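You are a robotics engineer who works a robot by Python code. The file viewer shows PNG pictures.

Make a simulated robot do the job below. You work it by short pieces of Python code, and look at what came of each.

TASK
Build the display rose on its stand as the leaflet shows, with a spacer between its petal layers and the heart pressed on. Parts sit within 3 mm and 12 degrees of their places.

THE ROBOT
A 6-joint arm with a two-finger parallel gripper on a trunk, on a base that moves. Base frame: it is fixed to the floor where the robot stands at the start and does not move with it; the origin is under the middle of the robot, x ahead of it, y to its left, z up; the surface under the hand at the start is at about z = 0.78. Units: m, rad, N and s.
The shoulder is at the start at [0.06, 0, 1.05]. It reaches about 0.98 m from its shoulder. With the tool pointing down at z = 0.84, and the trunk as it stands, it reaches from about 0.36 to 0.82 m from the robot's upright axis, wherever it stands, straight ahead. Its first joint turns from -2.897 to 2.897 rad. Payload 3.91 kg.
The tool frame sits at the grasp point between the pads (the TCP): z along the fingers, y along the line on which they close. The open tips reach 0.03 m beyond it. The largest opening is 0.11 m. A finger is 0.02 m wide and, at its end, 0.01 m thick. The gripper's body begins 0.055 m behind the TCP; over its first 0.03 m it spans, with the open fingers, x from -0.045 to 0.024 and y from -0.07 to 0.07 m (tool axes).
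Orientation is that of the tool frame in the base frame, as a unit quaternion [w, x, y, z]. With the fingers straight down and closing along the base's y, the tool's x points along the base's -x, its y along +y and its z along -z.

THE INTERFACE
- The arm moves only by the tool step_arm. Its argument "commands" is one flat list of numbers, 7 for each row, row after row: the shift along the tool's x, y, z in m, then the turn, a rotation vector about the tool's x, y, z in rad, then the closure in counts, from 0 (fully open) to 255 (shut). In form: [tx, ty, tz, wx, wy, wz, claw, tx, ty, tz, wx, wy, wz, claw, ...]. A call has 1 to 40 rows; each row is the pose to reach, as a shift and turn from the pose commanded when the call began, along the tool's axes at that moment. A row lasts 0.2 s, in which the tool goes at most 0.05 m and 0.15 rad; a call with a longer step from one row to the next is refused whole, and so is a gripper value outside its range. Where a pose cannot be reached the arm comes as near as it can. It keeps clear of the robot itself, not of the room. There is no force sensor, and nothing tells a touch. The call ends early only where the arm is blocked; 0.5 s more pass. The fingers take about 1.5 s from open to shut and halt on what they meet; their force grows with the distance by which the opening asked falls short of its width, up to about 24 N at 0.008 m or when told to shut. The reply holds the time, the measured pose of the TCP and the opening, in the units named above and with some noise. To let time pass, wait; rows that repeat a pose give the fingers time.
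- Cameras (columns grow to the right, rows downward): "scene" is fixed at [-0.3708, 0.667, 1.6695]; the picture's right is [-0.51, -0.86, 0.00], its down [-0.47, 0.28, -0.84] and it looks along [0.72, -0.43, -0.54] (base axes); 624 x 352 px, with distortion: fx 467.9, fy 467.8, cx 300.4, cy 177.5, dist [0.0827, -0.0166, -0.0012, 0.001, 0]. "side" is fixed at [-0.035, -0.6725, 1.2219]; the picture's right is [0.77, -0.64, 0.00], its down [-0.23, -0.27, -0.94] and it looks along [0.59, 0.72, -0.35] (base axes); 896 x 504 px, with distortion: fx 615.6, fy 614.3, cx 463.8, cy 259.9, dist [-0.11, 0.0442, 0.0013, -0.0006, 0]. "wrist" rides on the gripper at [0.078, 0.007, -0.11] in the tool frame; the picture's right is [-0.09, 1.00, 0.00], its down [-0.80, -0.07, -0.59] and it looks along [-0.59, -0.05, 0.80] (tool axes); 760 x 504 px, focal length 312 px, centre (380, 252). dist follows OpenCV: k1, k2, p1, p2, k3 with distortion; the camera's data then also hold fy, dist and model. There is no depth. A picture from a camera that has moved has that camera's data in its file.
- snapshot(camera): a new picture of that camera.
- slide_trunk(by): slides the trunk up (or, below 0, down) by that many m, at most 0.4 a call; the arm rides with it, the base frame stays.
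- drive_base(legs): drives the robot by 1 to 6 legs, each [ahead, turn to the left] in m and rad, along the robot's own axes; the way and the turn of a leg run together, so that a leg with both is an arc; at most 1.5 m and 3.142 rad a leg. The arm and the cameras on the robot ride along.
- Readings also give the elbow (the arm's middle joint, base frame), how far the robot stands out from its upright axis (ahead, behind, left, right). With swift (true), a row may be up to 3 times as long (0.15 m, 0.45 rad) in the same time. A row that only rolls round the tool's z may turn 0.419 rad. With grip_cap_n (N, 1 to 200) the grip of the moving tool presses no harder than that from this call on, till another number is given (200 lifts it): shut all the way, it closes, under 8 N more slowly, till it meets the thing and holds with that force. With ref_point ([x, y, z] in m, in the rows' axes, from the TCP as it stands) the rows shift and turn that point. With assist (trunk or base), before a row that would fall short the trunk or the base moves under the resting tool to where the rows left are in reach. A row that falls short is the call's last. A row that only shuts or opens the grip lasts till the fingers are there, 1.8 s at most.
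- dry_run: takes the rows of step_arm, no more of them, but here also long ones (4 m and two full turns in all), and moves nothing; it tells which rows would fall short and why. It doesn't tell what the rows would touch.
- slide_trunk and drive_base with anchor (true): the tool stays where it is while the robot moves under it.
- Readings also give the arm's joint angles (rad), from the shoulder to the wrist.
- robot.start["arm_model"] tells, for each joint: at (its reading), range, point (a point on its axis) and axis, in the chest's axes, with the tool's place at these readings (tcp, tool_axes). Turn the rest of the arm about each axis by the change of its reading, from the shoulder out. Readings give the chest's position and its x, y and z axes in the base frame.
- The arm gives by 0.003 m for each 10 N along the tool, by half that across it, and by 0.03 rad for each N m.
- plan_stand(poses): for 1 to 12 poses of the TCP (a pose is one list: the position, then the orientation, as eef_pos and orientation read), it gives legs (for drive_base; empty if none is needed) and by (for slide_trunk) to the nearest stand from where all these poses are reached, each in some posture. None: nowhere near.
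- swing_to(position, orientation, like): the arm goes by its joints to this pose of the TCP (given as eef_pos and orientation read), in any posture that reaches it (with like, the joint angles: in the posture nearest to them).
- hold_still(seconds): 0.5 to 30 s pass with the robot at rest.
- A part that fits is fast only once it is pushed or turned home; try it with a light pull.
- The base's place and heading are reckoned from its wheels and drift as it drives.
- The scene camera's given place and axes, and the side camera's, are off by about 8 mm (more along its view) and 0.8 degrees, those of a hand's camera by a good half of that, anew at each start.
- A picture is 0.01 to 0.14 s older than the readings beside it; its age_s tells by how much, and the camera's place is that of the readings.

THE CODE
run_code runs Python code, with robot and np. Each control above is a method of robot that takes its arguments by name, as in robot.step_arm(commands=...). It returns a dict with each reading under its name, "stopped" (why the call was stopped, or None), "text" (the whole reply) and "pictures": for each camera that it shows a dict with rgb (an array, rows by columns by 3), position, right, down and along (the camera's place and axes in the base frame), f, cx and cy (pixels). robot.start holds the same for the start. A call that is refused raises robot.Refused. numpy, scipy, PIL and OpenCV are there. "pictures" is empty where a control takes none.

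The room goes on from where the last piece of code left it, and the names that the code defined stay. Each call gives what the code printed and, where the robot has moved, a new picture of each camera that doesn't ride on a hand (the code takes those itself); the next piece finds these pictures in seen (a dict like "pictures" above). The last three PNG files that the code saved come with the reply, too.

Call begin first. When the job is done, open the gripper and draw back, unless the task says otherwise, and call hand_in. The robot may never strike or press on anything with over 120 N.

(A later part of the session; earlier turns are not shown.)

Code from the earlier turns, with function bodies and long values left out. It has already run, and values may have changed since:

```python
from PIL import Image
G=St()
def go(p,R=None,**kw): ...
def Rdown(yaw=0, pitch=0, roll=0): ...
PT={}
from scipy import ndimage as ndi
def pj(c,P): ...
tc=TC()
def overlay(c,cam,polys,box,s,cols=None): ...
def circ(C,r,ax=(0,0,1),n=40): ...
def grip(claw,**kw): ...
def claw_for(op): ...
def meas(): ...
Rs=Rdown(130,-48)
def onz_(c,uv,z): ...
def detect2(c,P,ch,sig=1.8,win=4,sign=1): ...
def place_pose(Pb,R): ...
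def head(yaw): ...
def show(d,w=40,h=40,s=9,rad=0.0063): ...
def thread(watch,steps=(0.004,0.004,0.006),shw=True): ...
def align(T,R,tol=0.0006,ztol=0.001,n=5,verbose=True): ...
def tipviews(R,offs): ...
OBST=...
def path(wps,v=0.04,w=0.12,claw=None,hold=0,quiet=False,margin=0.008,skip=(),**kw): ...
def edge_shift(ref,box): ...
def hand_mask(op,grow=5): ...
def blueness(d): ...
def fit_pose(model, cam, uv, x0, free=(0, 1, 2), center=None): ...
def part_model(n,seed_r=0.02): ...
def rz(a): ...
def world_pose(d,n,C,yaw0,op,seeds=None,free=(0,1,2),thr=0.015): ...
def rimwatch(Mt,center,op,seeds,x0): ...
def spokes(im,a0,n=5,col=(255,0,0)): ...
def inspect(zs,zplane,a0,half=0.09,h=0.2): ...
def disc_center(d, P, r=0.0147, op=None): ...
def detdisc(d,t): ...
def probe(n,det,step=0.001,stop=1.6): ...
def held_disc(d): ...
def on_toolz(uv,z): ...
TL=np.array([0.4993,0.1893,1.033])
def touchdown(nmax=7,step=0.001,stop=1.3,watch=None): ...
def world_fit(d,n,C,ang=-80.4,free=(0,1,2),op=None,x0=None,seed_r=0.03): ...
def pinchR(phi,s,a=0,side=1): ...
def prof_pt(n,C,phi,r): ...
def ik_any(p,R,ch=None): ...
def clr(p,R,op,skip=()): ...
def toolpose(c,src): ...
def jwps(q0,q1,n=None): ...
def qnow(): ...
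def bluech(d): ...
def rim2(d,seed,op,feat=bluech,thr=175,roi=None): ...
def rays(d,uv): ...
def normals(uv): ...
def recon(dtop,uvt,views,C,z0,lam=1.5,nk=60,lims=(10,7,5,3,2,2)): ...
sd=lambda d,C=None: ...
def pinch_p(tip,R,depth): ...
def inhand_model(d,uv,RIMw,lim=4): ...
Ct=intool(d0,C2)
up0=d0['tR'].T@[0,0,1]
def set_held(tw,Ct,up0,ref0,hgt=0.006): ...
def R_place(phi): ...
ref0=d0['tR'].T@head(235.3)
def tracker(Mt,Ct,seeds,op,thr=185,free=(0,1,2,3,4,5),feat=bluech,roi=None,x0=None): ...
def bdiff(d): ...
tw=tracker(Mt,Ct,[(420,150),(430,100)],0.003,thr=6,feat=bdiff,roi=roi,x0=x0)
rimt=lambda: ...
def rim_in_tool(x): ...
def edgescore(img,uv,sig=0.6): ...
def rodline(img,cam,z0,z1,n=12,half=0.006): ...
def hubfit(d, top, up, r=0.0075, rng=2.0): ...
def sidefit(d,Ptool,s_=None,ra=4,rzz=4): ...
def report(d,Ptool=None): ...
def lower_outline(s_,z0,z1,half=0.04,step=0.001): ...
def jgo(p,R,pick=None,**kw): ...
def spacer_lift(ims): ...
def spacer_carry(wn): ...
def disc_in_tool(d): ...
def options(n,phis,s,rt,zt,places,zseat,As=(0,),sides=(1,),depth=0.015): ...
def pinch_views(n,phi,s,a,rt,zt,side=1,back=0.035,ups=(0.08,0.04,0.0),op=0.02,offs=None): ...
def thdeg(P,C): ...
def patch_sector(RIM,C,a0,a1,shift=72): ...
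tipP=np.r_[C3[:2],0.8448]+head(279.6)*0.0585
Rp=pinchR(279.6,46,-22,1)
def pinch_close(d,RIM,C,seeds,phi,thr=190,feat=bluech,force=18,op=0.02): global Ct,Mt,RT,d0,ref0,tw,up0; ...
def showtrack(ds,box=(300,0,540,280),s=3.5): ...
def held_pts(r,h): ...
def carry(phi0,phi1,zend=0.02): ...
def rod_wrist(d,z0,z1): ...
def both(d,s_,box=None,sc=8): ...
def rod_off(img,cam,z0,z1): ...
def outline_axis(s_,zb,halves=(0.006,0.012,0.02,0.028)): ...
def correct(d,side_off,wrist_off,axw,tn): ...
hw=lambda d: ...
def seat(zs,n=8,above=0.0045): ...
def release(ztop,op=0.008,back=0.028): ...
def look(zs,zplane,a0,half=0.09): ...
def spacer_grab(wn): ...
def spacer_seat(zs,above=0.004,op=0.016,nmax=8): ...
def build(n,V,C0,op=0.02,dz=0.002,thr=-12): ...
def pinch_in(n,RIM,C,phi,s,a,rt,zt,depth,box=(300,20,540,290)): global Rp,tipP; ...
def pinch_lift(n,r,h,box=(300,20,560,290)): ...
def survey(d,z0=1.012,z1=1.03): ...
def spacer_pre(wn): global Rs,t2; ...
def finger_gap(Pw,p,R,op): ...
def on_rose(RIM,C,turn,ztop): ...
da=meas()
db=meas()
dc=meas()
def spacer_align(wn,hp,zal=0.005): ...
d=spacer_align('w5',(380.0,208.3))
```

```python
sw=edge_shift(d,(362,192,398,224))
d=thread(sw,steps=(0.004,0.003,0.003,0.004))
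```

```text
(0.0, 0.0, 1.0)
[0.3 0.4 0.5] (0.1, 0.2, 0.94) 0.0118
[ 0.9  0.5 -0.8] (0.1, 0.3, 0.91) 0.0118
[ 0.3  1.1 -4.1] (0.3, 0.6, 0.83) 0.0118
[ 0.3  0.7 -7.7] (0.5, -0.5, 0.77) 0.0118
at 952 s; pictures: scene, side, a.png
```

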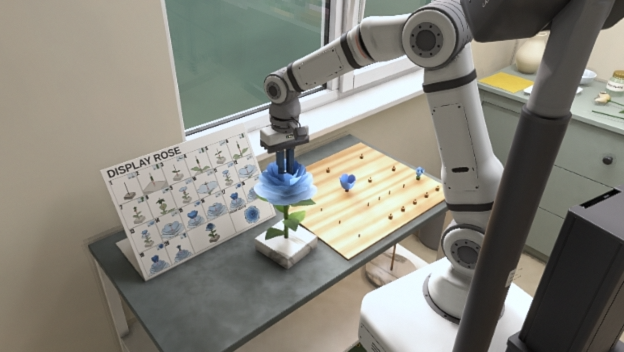

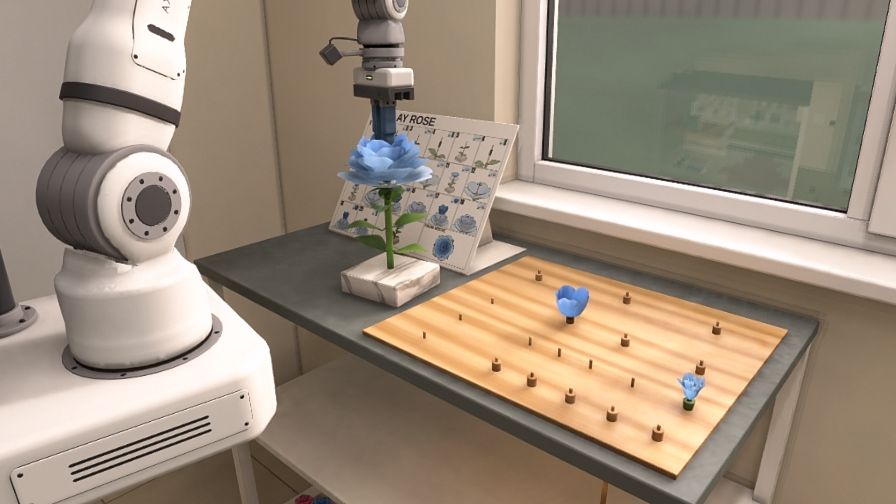

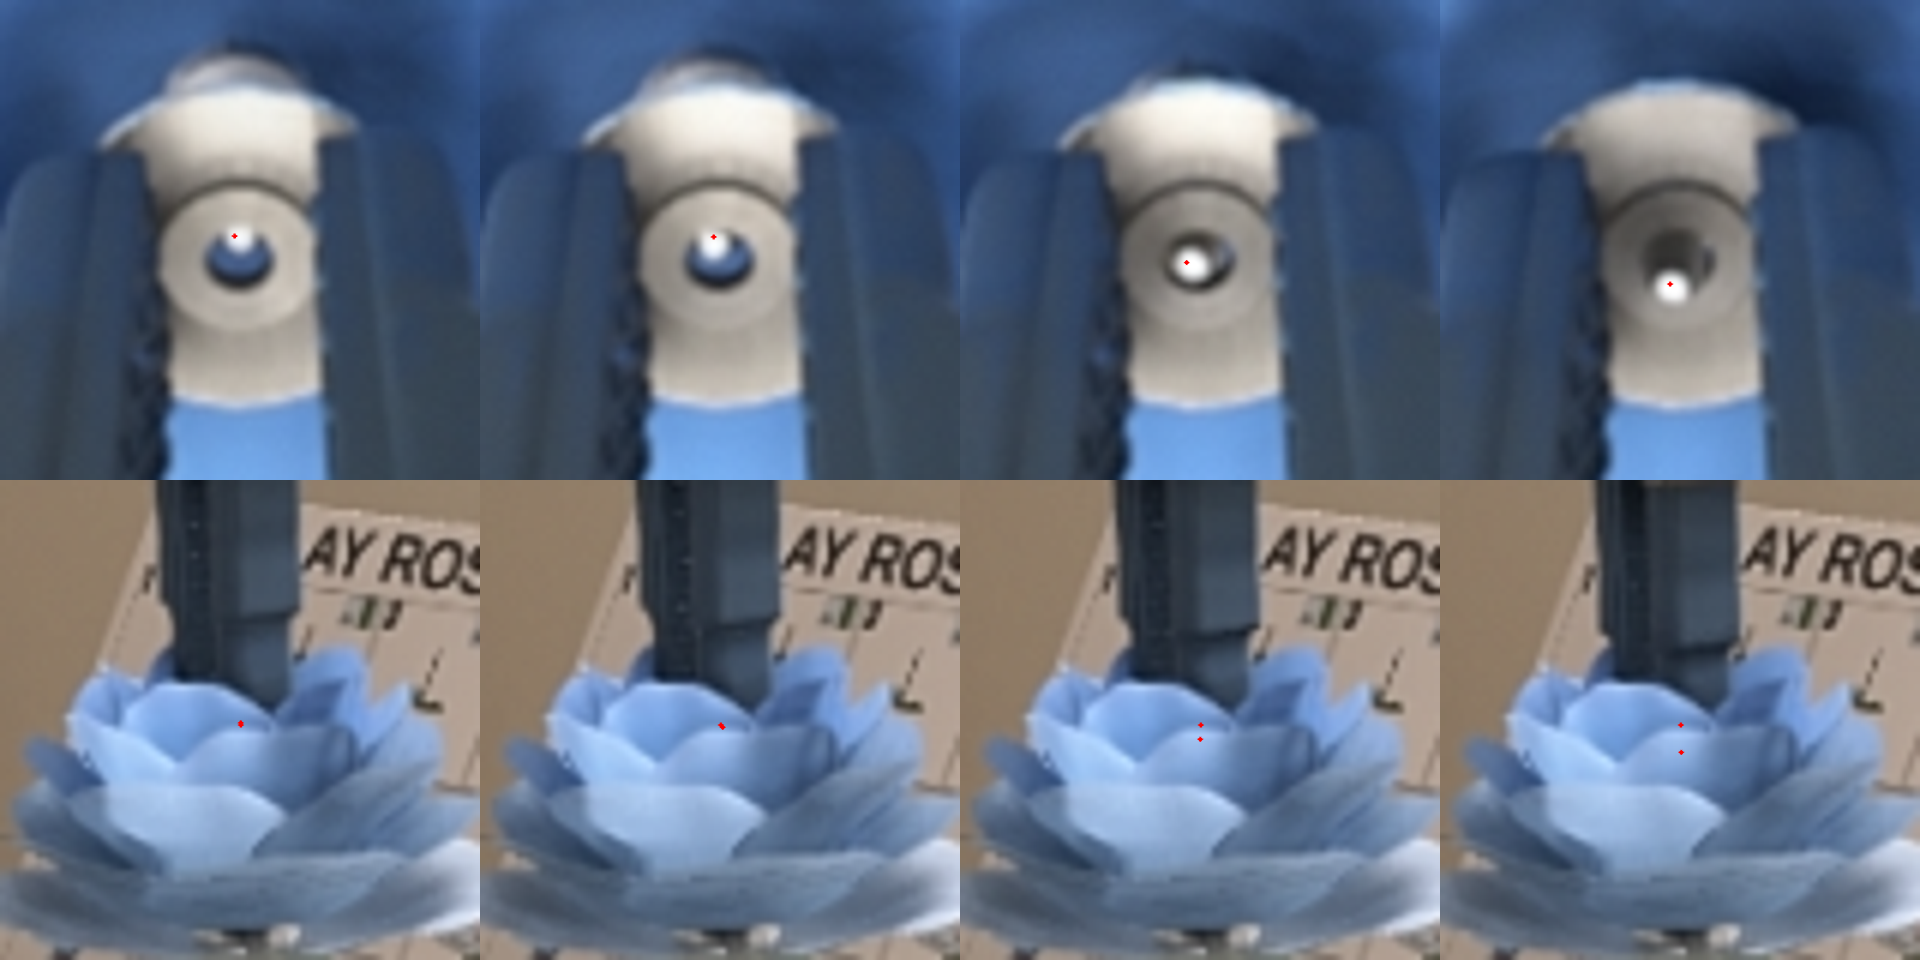

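```python
dc=spacer_seat(1.0119,above=0.002,op=0.0153,nmax=0)
```

```text
z 1.0128 off [-0.3  0.7] cmd [-2.  -0.4] 0.0118 
fingertips 1.01676488891558
0.0154
at 957 s; pictures: scene, side, a.png
```

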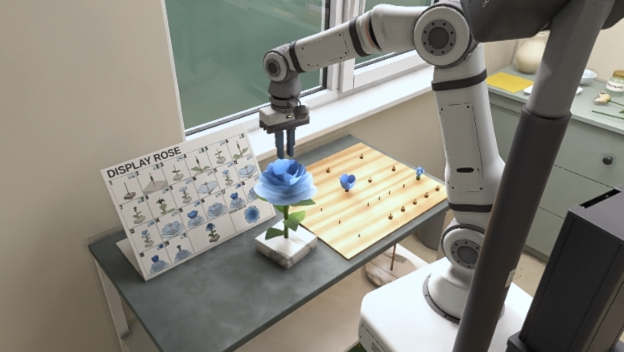

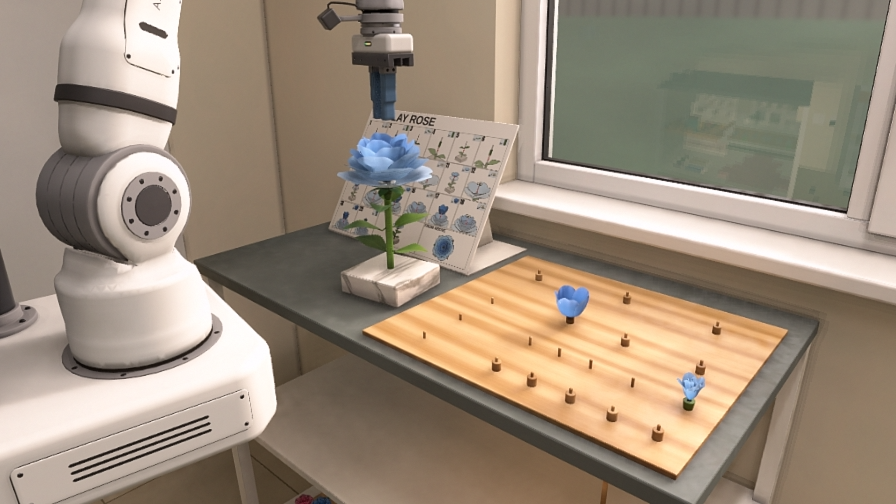

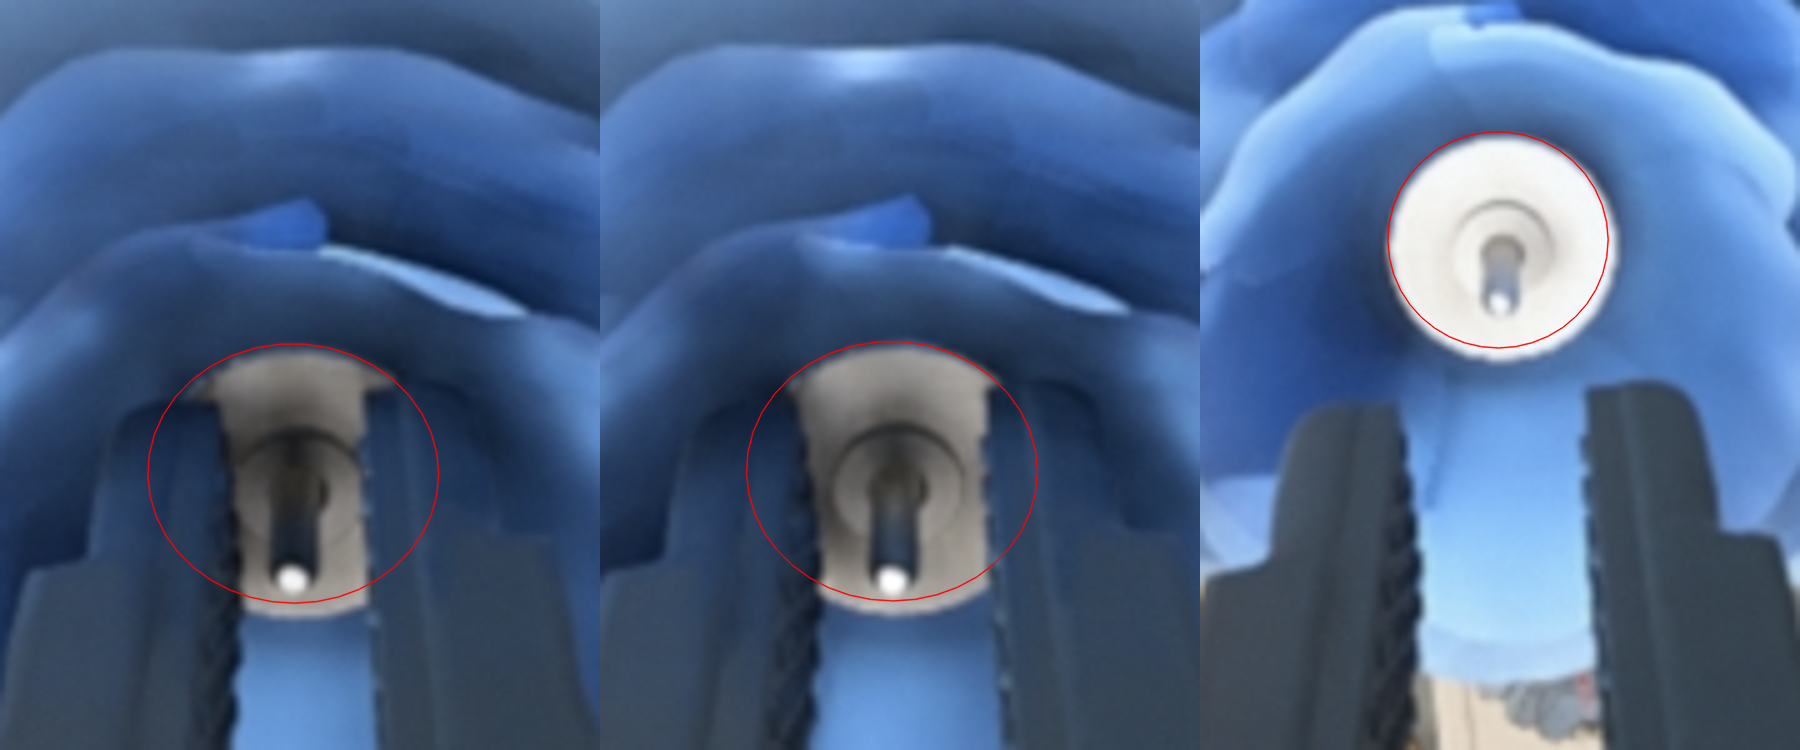

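```python
options('P6',(279.6,),82,0.027,0.846,(36.2,),1.015,depth=0.011)
path([(G.p+[0,0,0.01],G.R),(np.array([0.58,-0.06,1.09]),Rdown(-20,0))],v=0.04,quiet=True)
R_=pinchR(279.6,82,0,1); yv=R_[:,1]; xv=R_[:,0]
V6,R6=pinch_views('P6',279.6,82,0,0.027,0.846,offs=[yv*0.085+[0,0,0.01]+xv*0.01,yv*0.03+[0,0,0.005]-xv*0.035,-yv*0.01-xv*0.015+[0,0,0.005],np.zeros(3)])
RIM6,C6=build('P6',V6,PT['P6'])
Image.fromarray(np.hstack([overlay(d,d,list(RIM6[::5])+[C6],(240,30,490,280),2) for d in V6])).save('a.png')
```

```text
pick 1 0 279.6 [(49, 'board'), (146, 'H'), (209, 'leaves')] [([0.29, 0.83, 1.53, 0.17, 0.85, -0.57], 1.03)]
  place 36.2 1.05 [(209, 'leaflet')] [([-0.4, 0.4, 1.6, -0.0, 1.3, -1.8], 0.68)]
  place 36.2 1.015 [(191, 'leaflet')] [([-0.4, 0.4, 1.6, -0.0, 1.2, -1.8], 0.77)]
at [ 0.6146 -0.0657  0.9202] err mm [ 1.9  1.7 -0.5] rot [ 0.     0.011 -0.002] open 0.0196 t 960.7
hub [ 0.6324 -0.112   0.8071] [0.0004 0.0002 0.0005 0.0002]
rms 0.722526097602231 325
0 27.1 41.1 | 8 26.7 40.7 | 16 25.5 39.0 | 24 25.4 35.5 | 32 26.5 34.5 | 40 26.6 37.8 | 48 27.6 39.3 | 56 28.3 39.8 | 64 27.7 40.2 | 72 27.4 40.0 | 80 27.1 39.0 | 88 26.1 36.0 | 96 27.5 30.9 | 104 27.2 33.8 | 112 26.9 37.8 | 120 27.1 40.1 | 128 26.6 41.0 | 136 26.8 40.7 | 144 27.5 41.1 | 152 26.8 41.2 | 160 26.4 39.4 | 168 26.4 36.1 | 176 25.9 36.0 | 184 26.6 39.1 | 192 26.8 41.2 | 200 26.7 42.2 | 208 27.6 41.4 | 216 27.5 40.4 | 224 26.8 39.2 | 232 26.7 36.7 | 240 26.2 32.2 | 248 27.0 35.0 | 256 27.0 37.8 | 264 27.6 39.1 | 272 27.4 40.4 | 280 26.2 41.7 | 288 26.0 41.9 | 296 25.6 40.6 | 304 24.9 38.3 | 312 25.2 35.7 | 320 26.4 35.9 | 328 26.5 38.1 | 336 27.2 39.2 | 344 27.9 39.7 | 352 27.3 40.6
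at 964 s; pictures: scene, side, a.png
```

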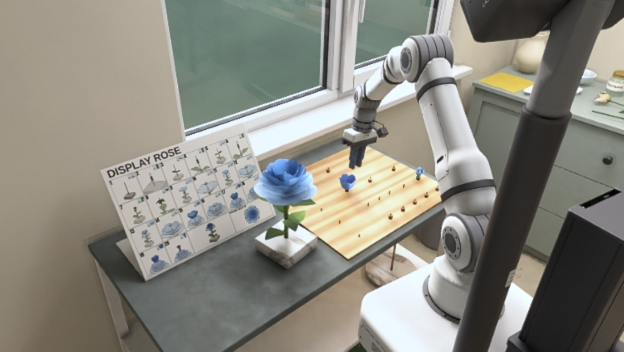

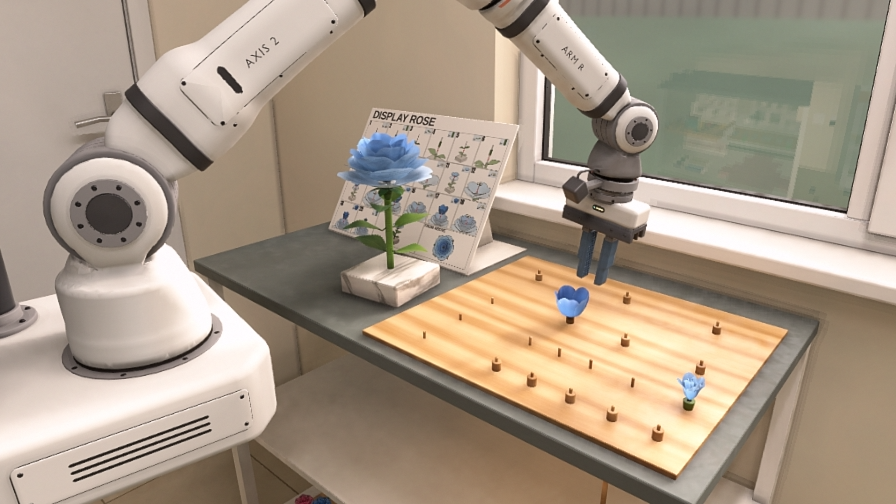

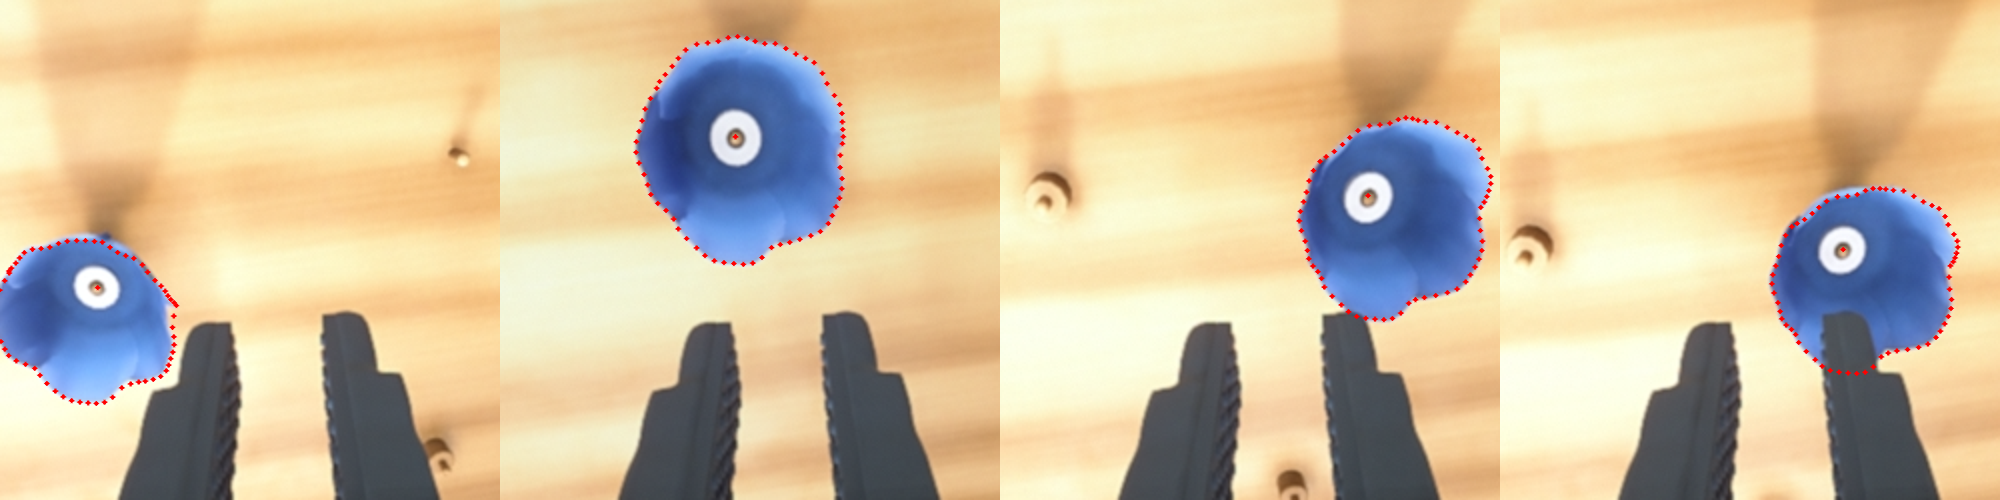

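```python
d=pinch_in('P6',RIM6,C6,279.6,82,0,0.0258,0.8413,0.0105,box=(300,80,500,280))
```

```text
res [ 0.  -0.7 -0.2] [-1.  3. -6.]
[0.283, 0.829, 0.0, 1.541, 0.173, 0.838, -0.576] [ 0.0001 -0.0002  0.0226]
at 968 s; pictures: scene, side, a.png
```

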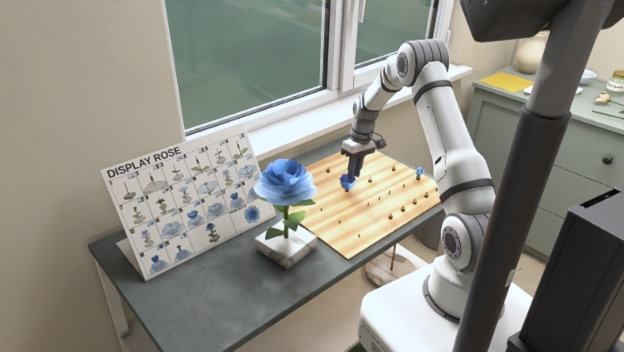

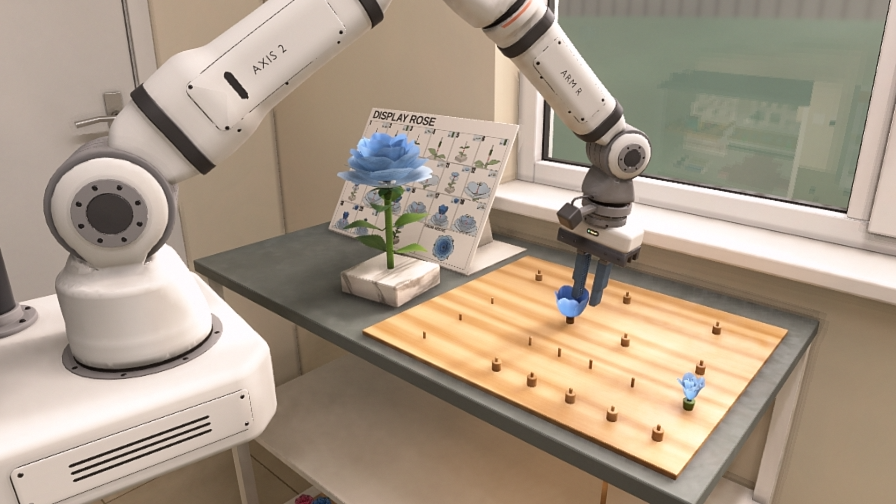

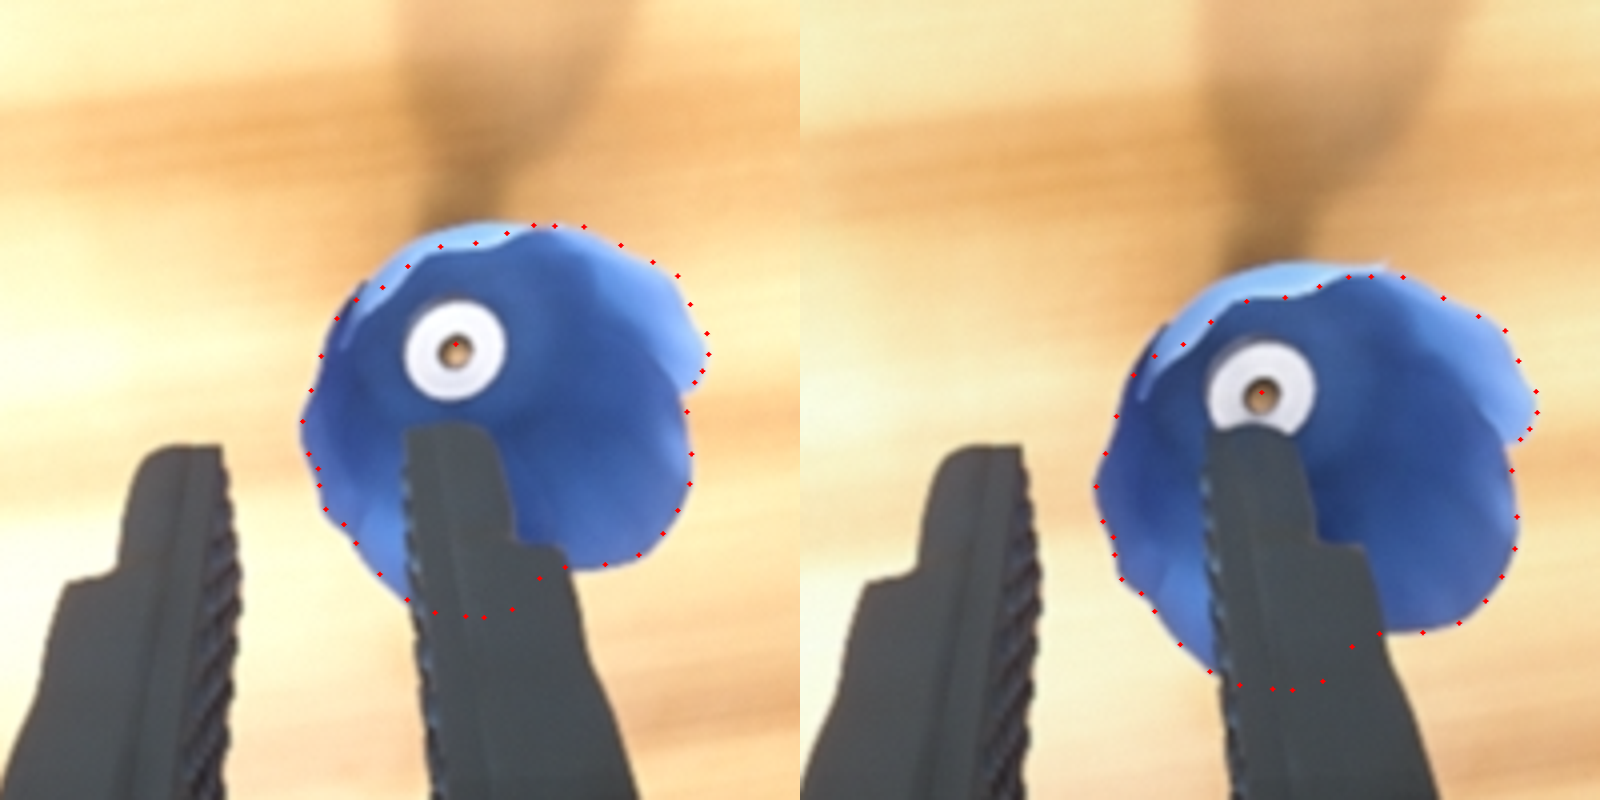

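```python
d1=pinch_close(d,RIM6,C6,[(450,175),(460,205),(390,190)],279.6,thr=-5,feat=bdiff)
print(grip(255,grip_cap_n=16)); d=meas(); print(tw(d)); showtrack([d1,d],(300,80,500,280),4)
```

```text
250 181
[0.0001 0.0206 0.0601] ([0.0, 0.0, 0.0], [0.0, 0.0, 0.0], 0.0, 181)
0.009
([-0.0, -0.1, -0.1], [-0.0, 0.0, 0.0], 0.08, 147)
0.0037
([-0.2, -0.3, -0.2], [0.2, -0.8, 0.4], 0.07, 119)
0.0037
([0.1, -0.8, 0.3], [-0.3, -0.9, 1.0], 0.09, 120)
at 971 s; pictures: scene, side, a.png
```

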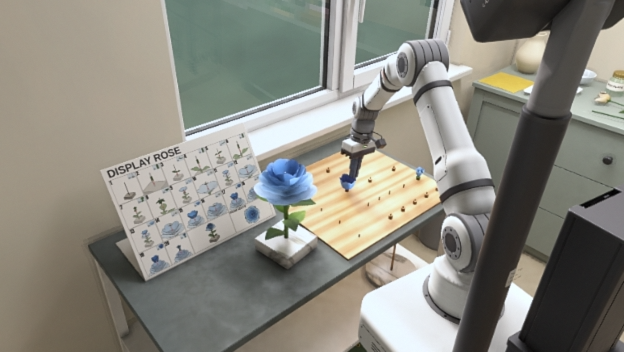

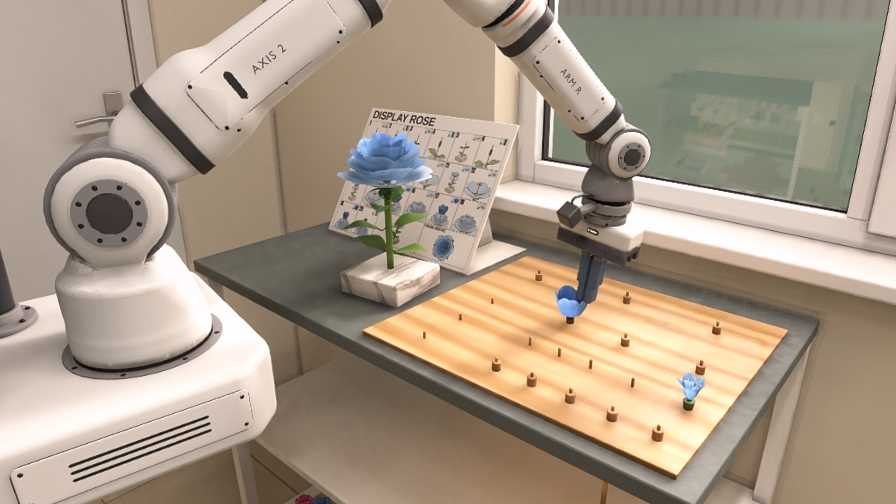

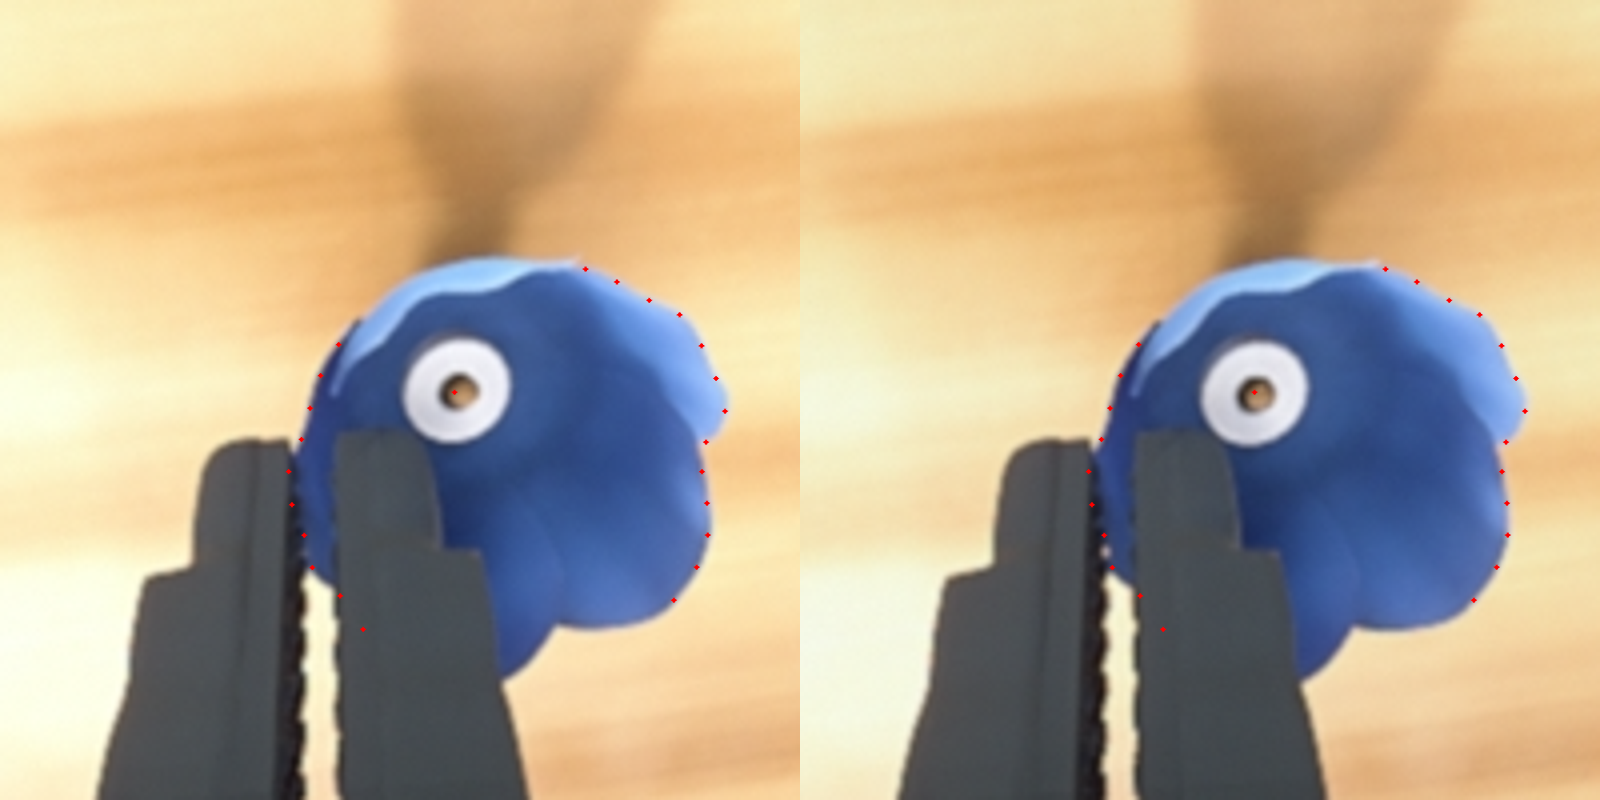

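```python
d=pinch_lift('P6',0.028,0.036,box=(300,80,500,280))
```

```text
0.003 ([0.8, -0.5, 0.1], [-0.0, -1.1, 2.5], 0.1, 121)
0.0 ([0.0, -0.3, 1.2], [-0.7, -0.5, 6.5], 0.09, 124)
0.0 ([0.1, -0.4, 1.2], [-0.7, -0.8, 12.0], 0.12, 131)
Traceback (most recent call last):
  File "code179", line 1, in <module>
    d=pinch_lift('P6',0.028,0.036,box=(300,80,500,280))
  File "code154", line 3, in pinch_lift
    go(G.p+[0,0,dz],v=0.002 if dz<0.01 else 0.008,hold=1,quiet=True); d=meas(); print(G.last['opening'],tw(d))
                                                                                                        ~~^^^
  File "code114", line 4, in w
    x,rms,n,_=fit_pose(Mt,tc,rim2(d,seeds,st.get('op',op),thr=thr,feat=feat,roi=roi),st['x'],free,Ct); st['x']=x
                             ~~~~^^^^^^^^^^^^^^^^^^^^^^^^^^^^^^^^^^^^^^^^^^^^^^^^^^^
  File "code107", line 8, in rim2
    c=np.vstack([x[:,0] for x in cs]); hm2=ndi.binary_dilation(hm,iterations=2)
ValueError: need at least one array to concatenate
at 976 s; pictures: scene, side
```

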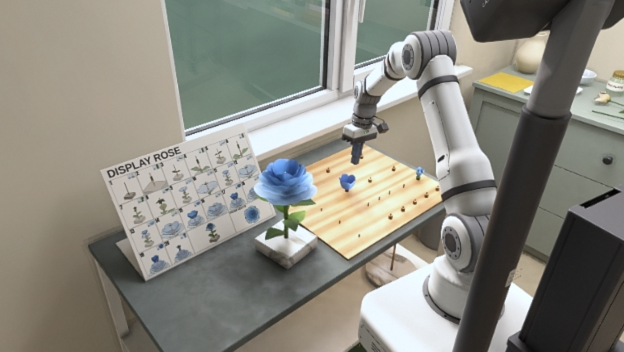

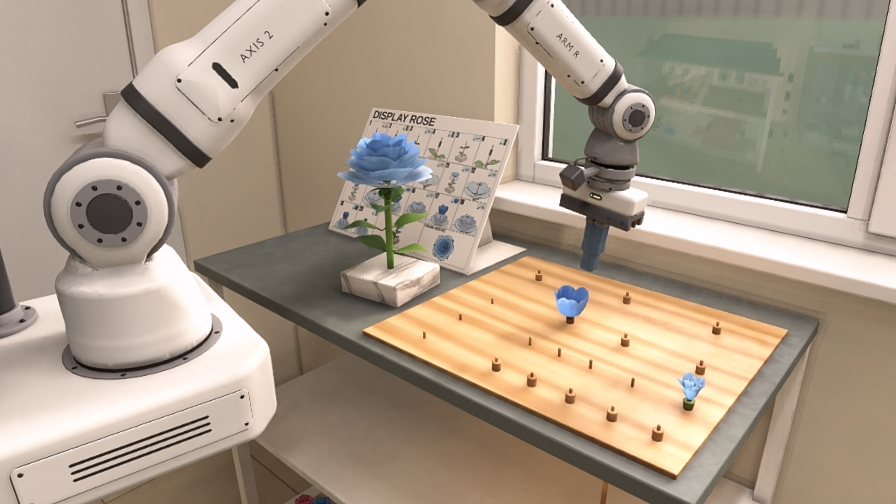

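```python
print(grip(claw_for(0.018),grip_cap_n=200)); d=meas()
Cn=onz_(d,detect2(d,C6,2,sig=1.8,win=3),C6[2]); print(Cn,C6)
uv=rim2(d,[pj(d,C6+head(a)*0.012) for a in range(0,360,60)],0.018,thr=-12,feat=bdiff)
x,rms,k,_=fit_pose(RIM6,d,uv,np.zeros(6),(2,3,4),C6); print(np.degrees(x[:3]).round(1),x[3:]*1000,rms,k)
G.skip={'P6'}
go(pinch_p(tipP,Rp,-0.015)+G.p-d['tp'],v=0.012,quiet=True)
d=pinch_in('P6',RIM6,C6,279.6,81,0,0.0261,0.8413,0.016,box=(300,80,500,280))
```

```text
0.0181
[ 0.6326 -0.1107  0.8071] [ 0.6324 -0.112   0.8071]
[ 0.   0.  -1.6] [-0.2094  0.8271  0.    ] 0.5095382258026441 274
  res [-0.2  0.2 -0.9] [-1. -3. -5.]
  res [ 0.2 -0.5 -0.4] [-1. -5.  3.]
[0.288, 0.846, 0.0, 1.529, 0.187, 0.85, -0.581] [-0.0002 -0.0001  0.0173]
at 981 s; pictures: scene, side, a.png
```

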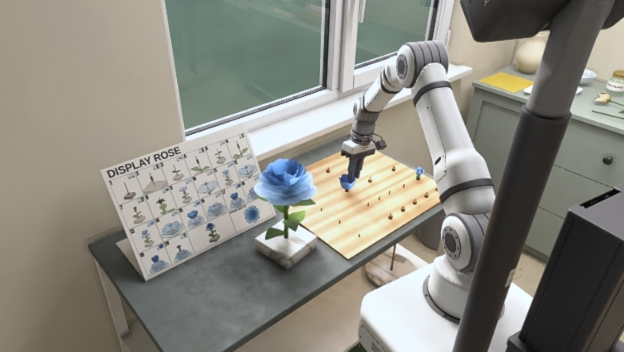

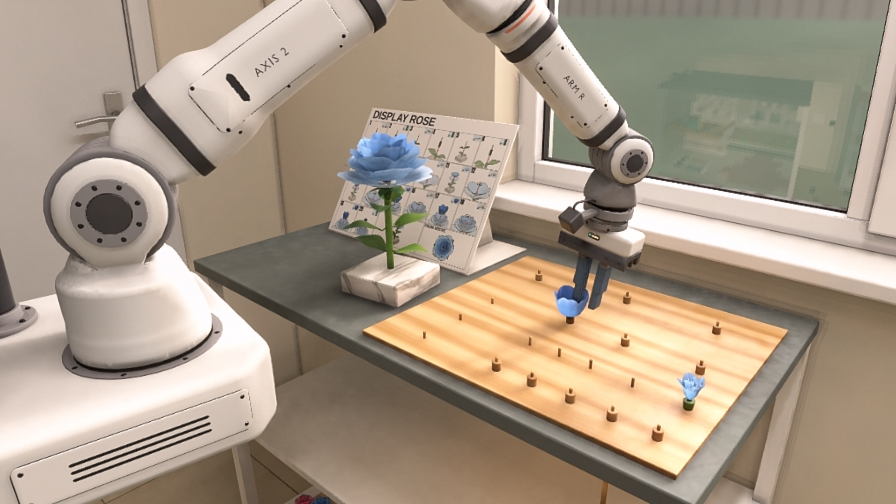

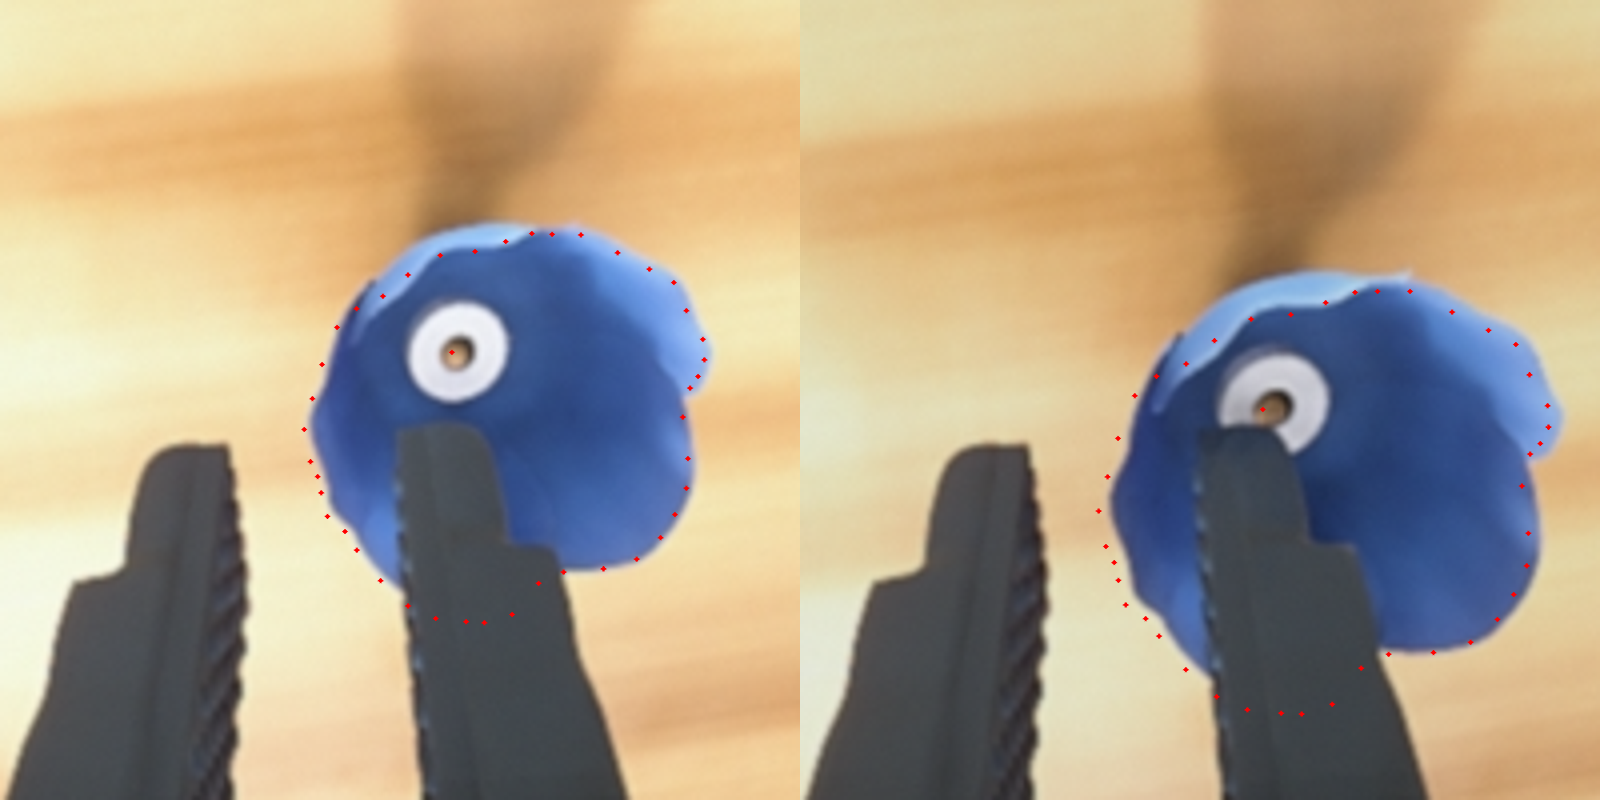

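```python
RIM6=(RIM6-C6)@rz(-1.6).T+C6+[-0.0001,0.0012,0]; C6=C6+[-0.0001,0.0012,0]
go(G.p+Rp[:,1]*0.0012,v=0.002,hold=1,quiet=True); d=meas()
d1=pinch_close(d,RIM6,C6,[(450,175),(460,205),(390,190)],278.0,thr=-5,feat=bdiff,op=0.018)
print(grip(255,grip_cap_n=12)); d=meas(); print(tw(d))
for dz in(0.002,0.002):
    go(G.p+[0,0,dz],v=0.002,hold=1,quiet=True); d=meas(); print(G.last['opening'],tw(d))
showtrack([d1,d],(300,80,500,280),4)
```

```text
245 196
[0.0006 0.0203 0.056 ] ([0.0, 0.0, 0.0], [0.0, 0.0, 0.0], 0.0, 196)
0.01
([-0.0, -0.0, -0.0], [0.0, 0.0, -0.2], 0.05, 133)
0.0042
([-1.1, -0.9, -1.0], [-0.0, -0.5, -0.5], 0.21, 132)
0.004
([-1.2, -1.0, -0.9], [-0.2, -0.4, -0.2], 0.21, 132)
0.004 ([-1.0, -1.0, -0.9], [-0.1, -0.5, -0.4], 0.21, 132)
0.004 ([-1.1, -1.0, -1.0], [-0.2, -0.5, -0.4], 0.21, 132)
at 986 s; pictures: scene, side, a.png
```

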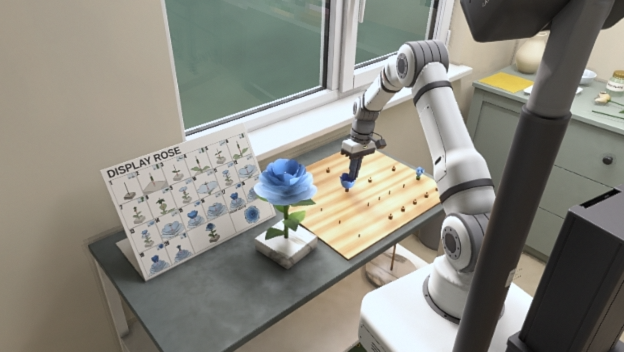

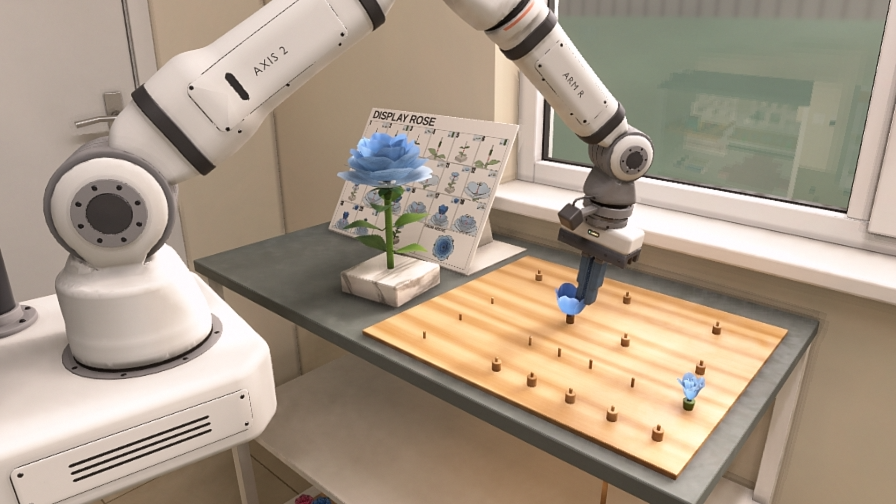

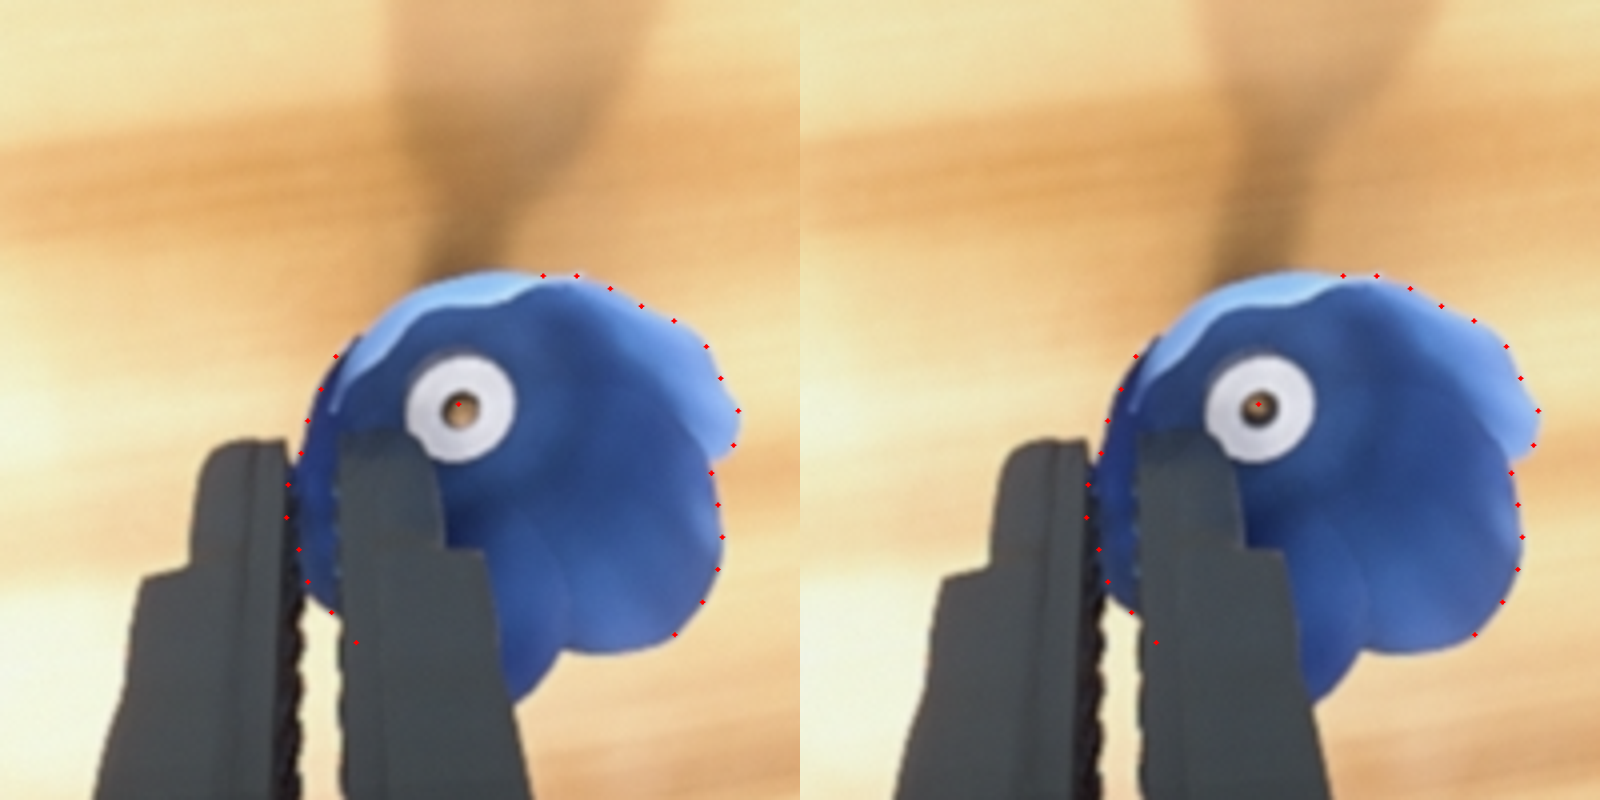

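```python
robot.hold_still(seconds=2); d=meas(); print(tw(d))
for dz in(0.003,0.004):
    go(G.p+[0,0,dz],v=0.002,hold=1,quiet=True); d=meas(); print(G.last['opening'],tw(d))
    if G.last['opening']<0.002: raise RuntimeError('slipped')
robot.hold_still(seconds=2); d=meas(); print(tw(d))
go(G.p+[0,0,0.04],v=0.008,hold=1,quiet=True); d=meas(); print(G.last['opening'],tw(d))
set_held(tw,Ct,up0,ref0,hgt=0.007); tnew,b,_=hubfit(d,G.top,G.up); print(b)
del OBST['P6']; G.skip=set(); G.held=held_pts(0.028,0.036); showtrack([d],(300,80,500,280),4)
```

```text
([-1.0, -0.9, -0.8], [-0.3, -0.5, -0.1], 0.19, 132)
0.004 ([-0.8, -0.9, -0.9], [-0.1, -0.6, -0.5], 0.22, 132)
0.004 ([-0.7, -0.9, -0.9], [-0.1, -0.7, -0.5], 0.21, 131)
([-0.7, -0.9, -0.9], [-0.2, -0.7, -0.5], 0.21, 131)
0.004 ([-0.1, -0.8, -1.0], [0.1, -1.0, -1.1], 0.21, 131)
[93.2743 -0.3     1.4     0.0072]
at 993 s; pictures: scene, side, a.png
```

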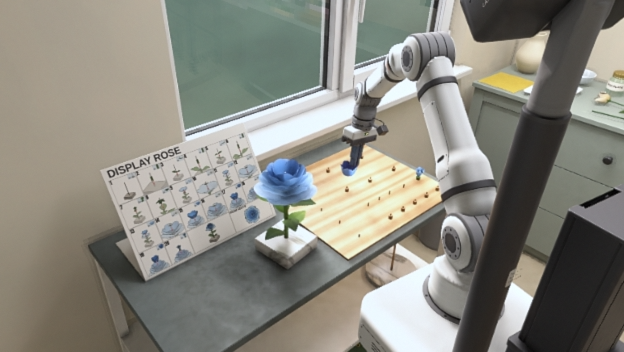

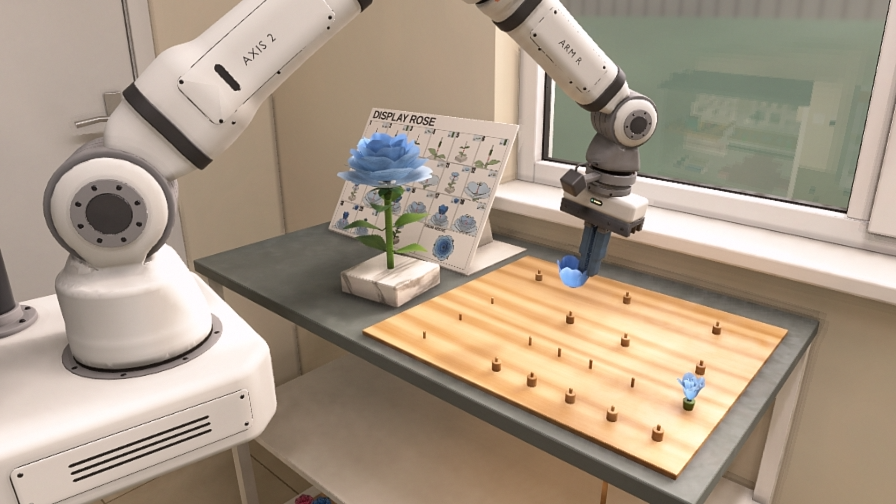

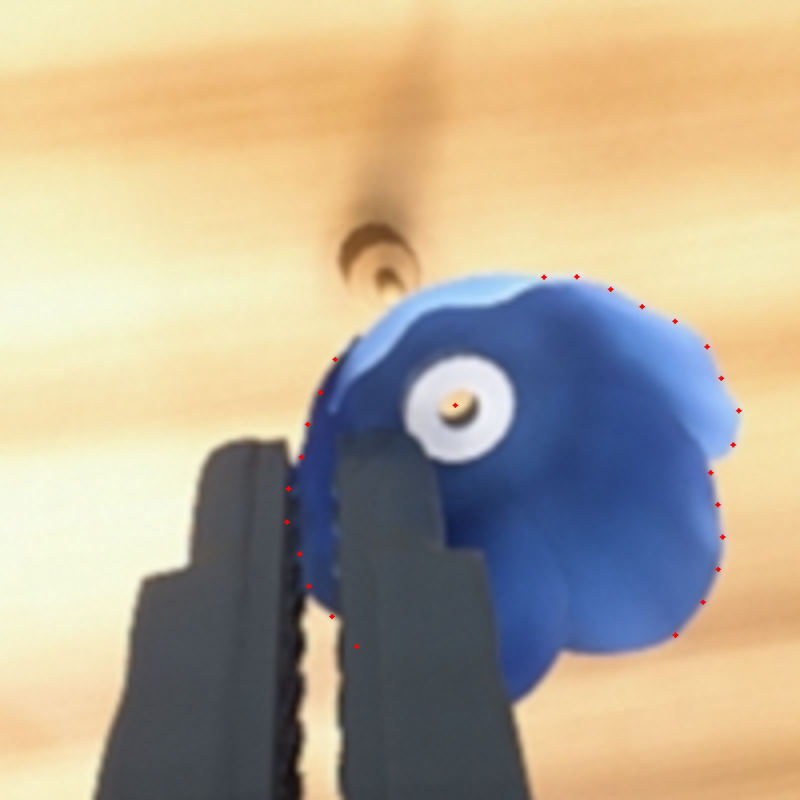

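```python
def hubfit(d,top,up,r=0.0075,rng=2.0):
    vdir=top-tc['position']; vdir/=np.linalg.norm(vdir); e1=np.cross(vdir,up); e1/=np.linalg.norm(e1); e2=np.cross(e1,vdir)
    f=np.cross(up,e1); a=np.radians(np.arange(-40,221,3)); im=ndi.gaussian_filter(d['rgb'][...,0].astype('f4'),0.4); out=[]
    hm=hand_mask(0.004,3); u0=pj(tc,top+r*(np.cos(a)[:,None]*e1+np.sin(a)[:,None]*f)).astype(int); a=a[~hm[u0[:,1],u0[:,0]]]
    base=np.cos(a)[:,None]*e1+np.sin(a)[:,None]*f
    g=lambda q: ndi.map_coordinates(im,[q[:,1]-0.5,q[:,0]-0.5],order=1)
    for s1 in np.arange(-rng,rng+.01,0.1):
        for s2 in np.arange(-rng,rng+.01,0.1):
            c=top+(e1*s1+e2*s2)/1000
            out.append(((g(pj(tc,c+(r-0.0004)*base))-g(pj(tc,c+(r+0.0005)*base))).mean(),s1,s2,r))
    b=max(out); return top+(e1*b[1]+e2*b[2])/1000,np.round(b,4),e1
tn,b,_=hubfit(d,G.top,G.up); print(b,pj(tc,tn))
G.top=tn; G.bot=tn-G.up*0.007
R6=carry(278.0,396.2,zend=0.042)
off=R6[:,1]*0.012-R6[:,0]*0.015; off[2]=0.042
ds,im=tipviews(R6,[off]); Image.fromarray(im).save('b.png')
go(place_pose(TL+[0,0,0.036],R6),R6,v=0.012,quiet=True)
d=align(TL+[0,0,0.032],R6,n=2)
s_,tn,axw=survey(d,1.018,1.03); both(d,s_)
```

```text
[103.6697  -0.2      1.       0.0075] [415.1007 182.674 ]
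None [-0.44  0.36  0.    1.57 -0.05  1.37 -1.76] [(0.0206, 'rose'), (0.0406, 'rod'), (0.0755, 'board')]
at [0.5213 0.2068 1.1328] err mm [2.6 1.9 2.1] rot [-0.     0.006 -0.003] open 0.004 t 1000.8
  off [-3.1 -2.7 -5. ] [-0. -5.  2.]
  off [0.8 0.5 0.6] [-0. -5.  2.]
  off [ 0.1 -0.2 -1.2] [ 1. -7.  2.]
wrist: rod 0.04 (w 6.8) hub -0.01 [0.42 0.91 0.  ] [78.9298 -0.2    -0.4     0.0075]
side: outline ([np.float64(-0.7), np.float64(-1.5), np.float64(-1.9), np.float64(-1.4)], 1.0634) rim (np.float64(-3.0), np.float64(-2.4)) bot [-0.1  0.2 33.2] along rad -0.23
at 1004 s; pictures: scene, side, b.png, a.png
```

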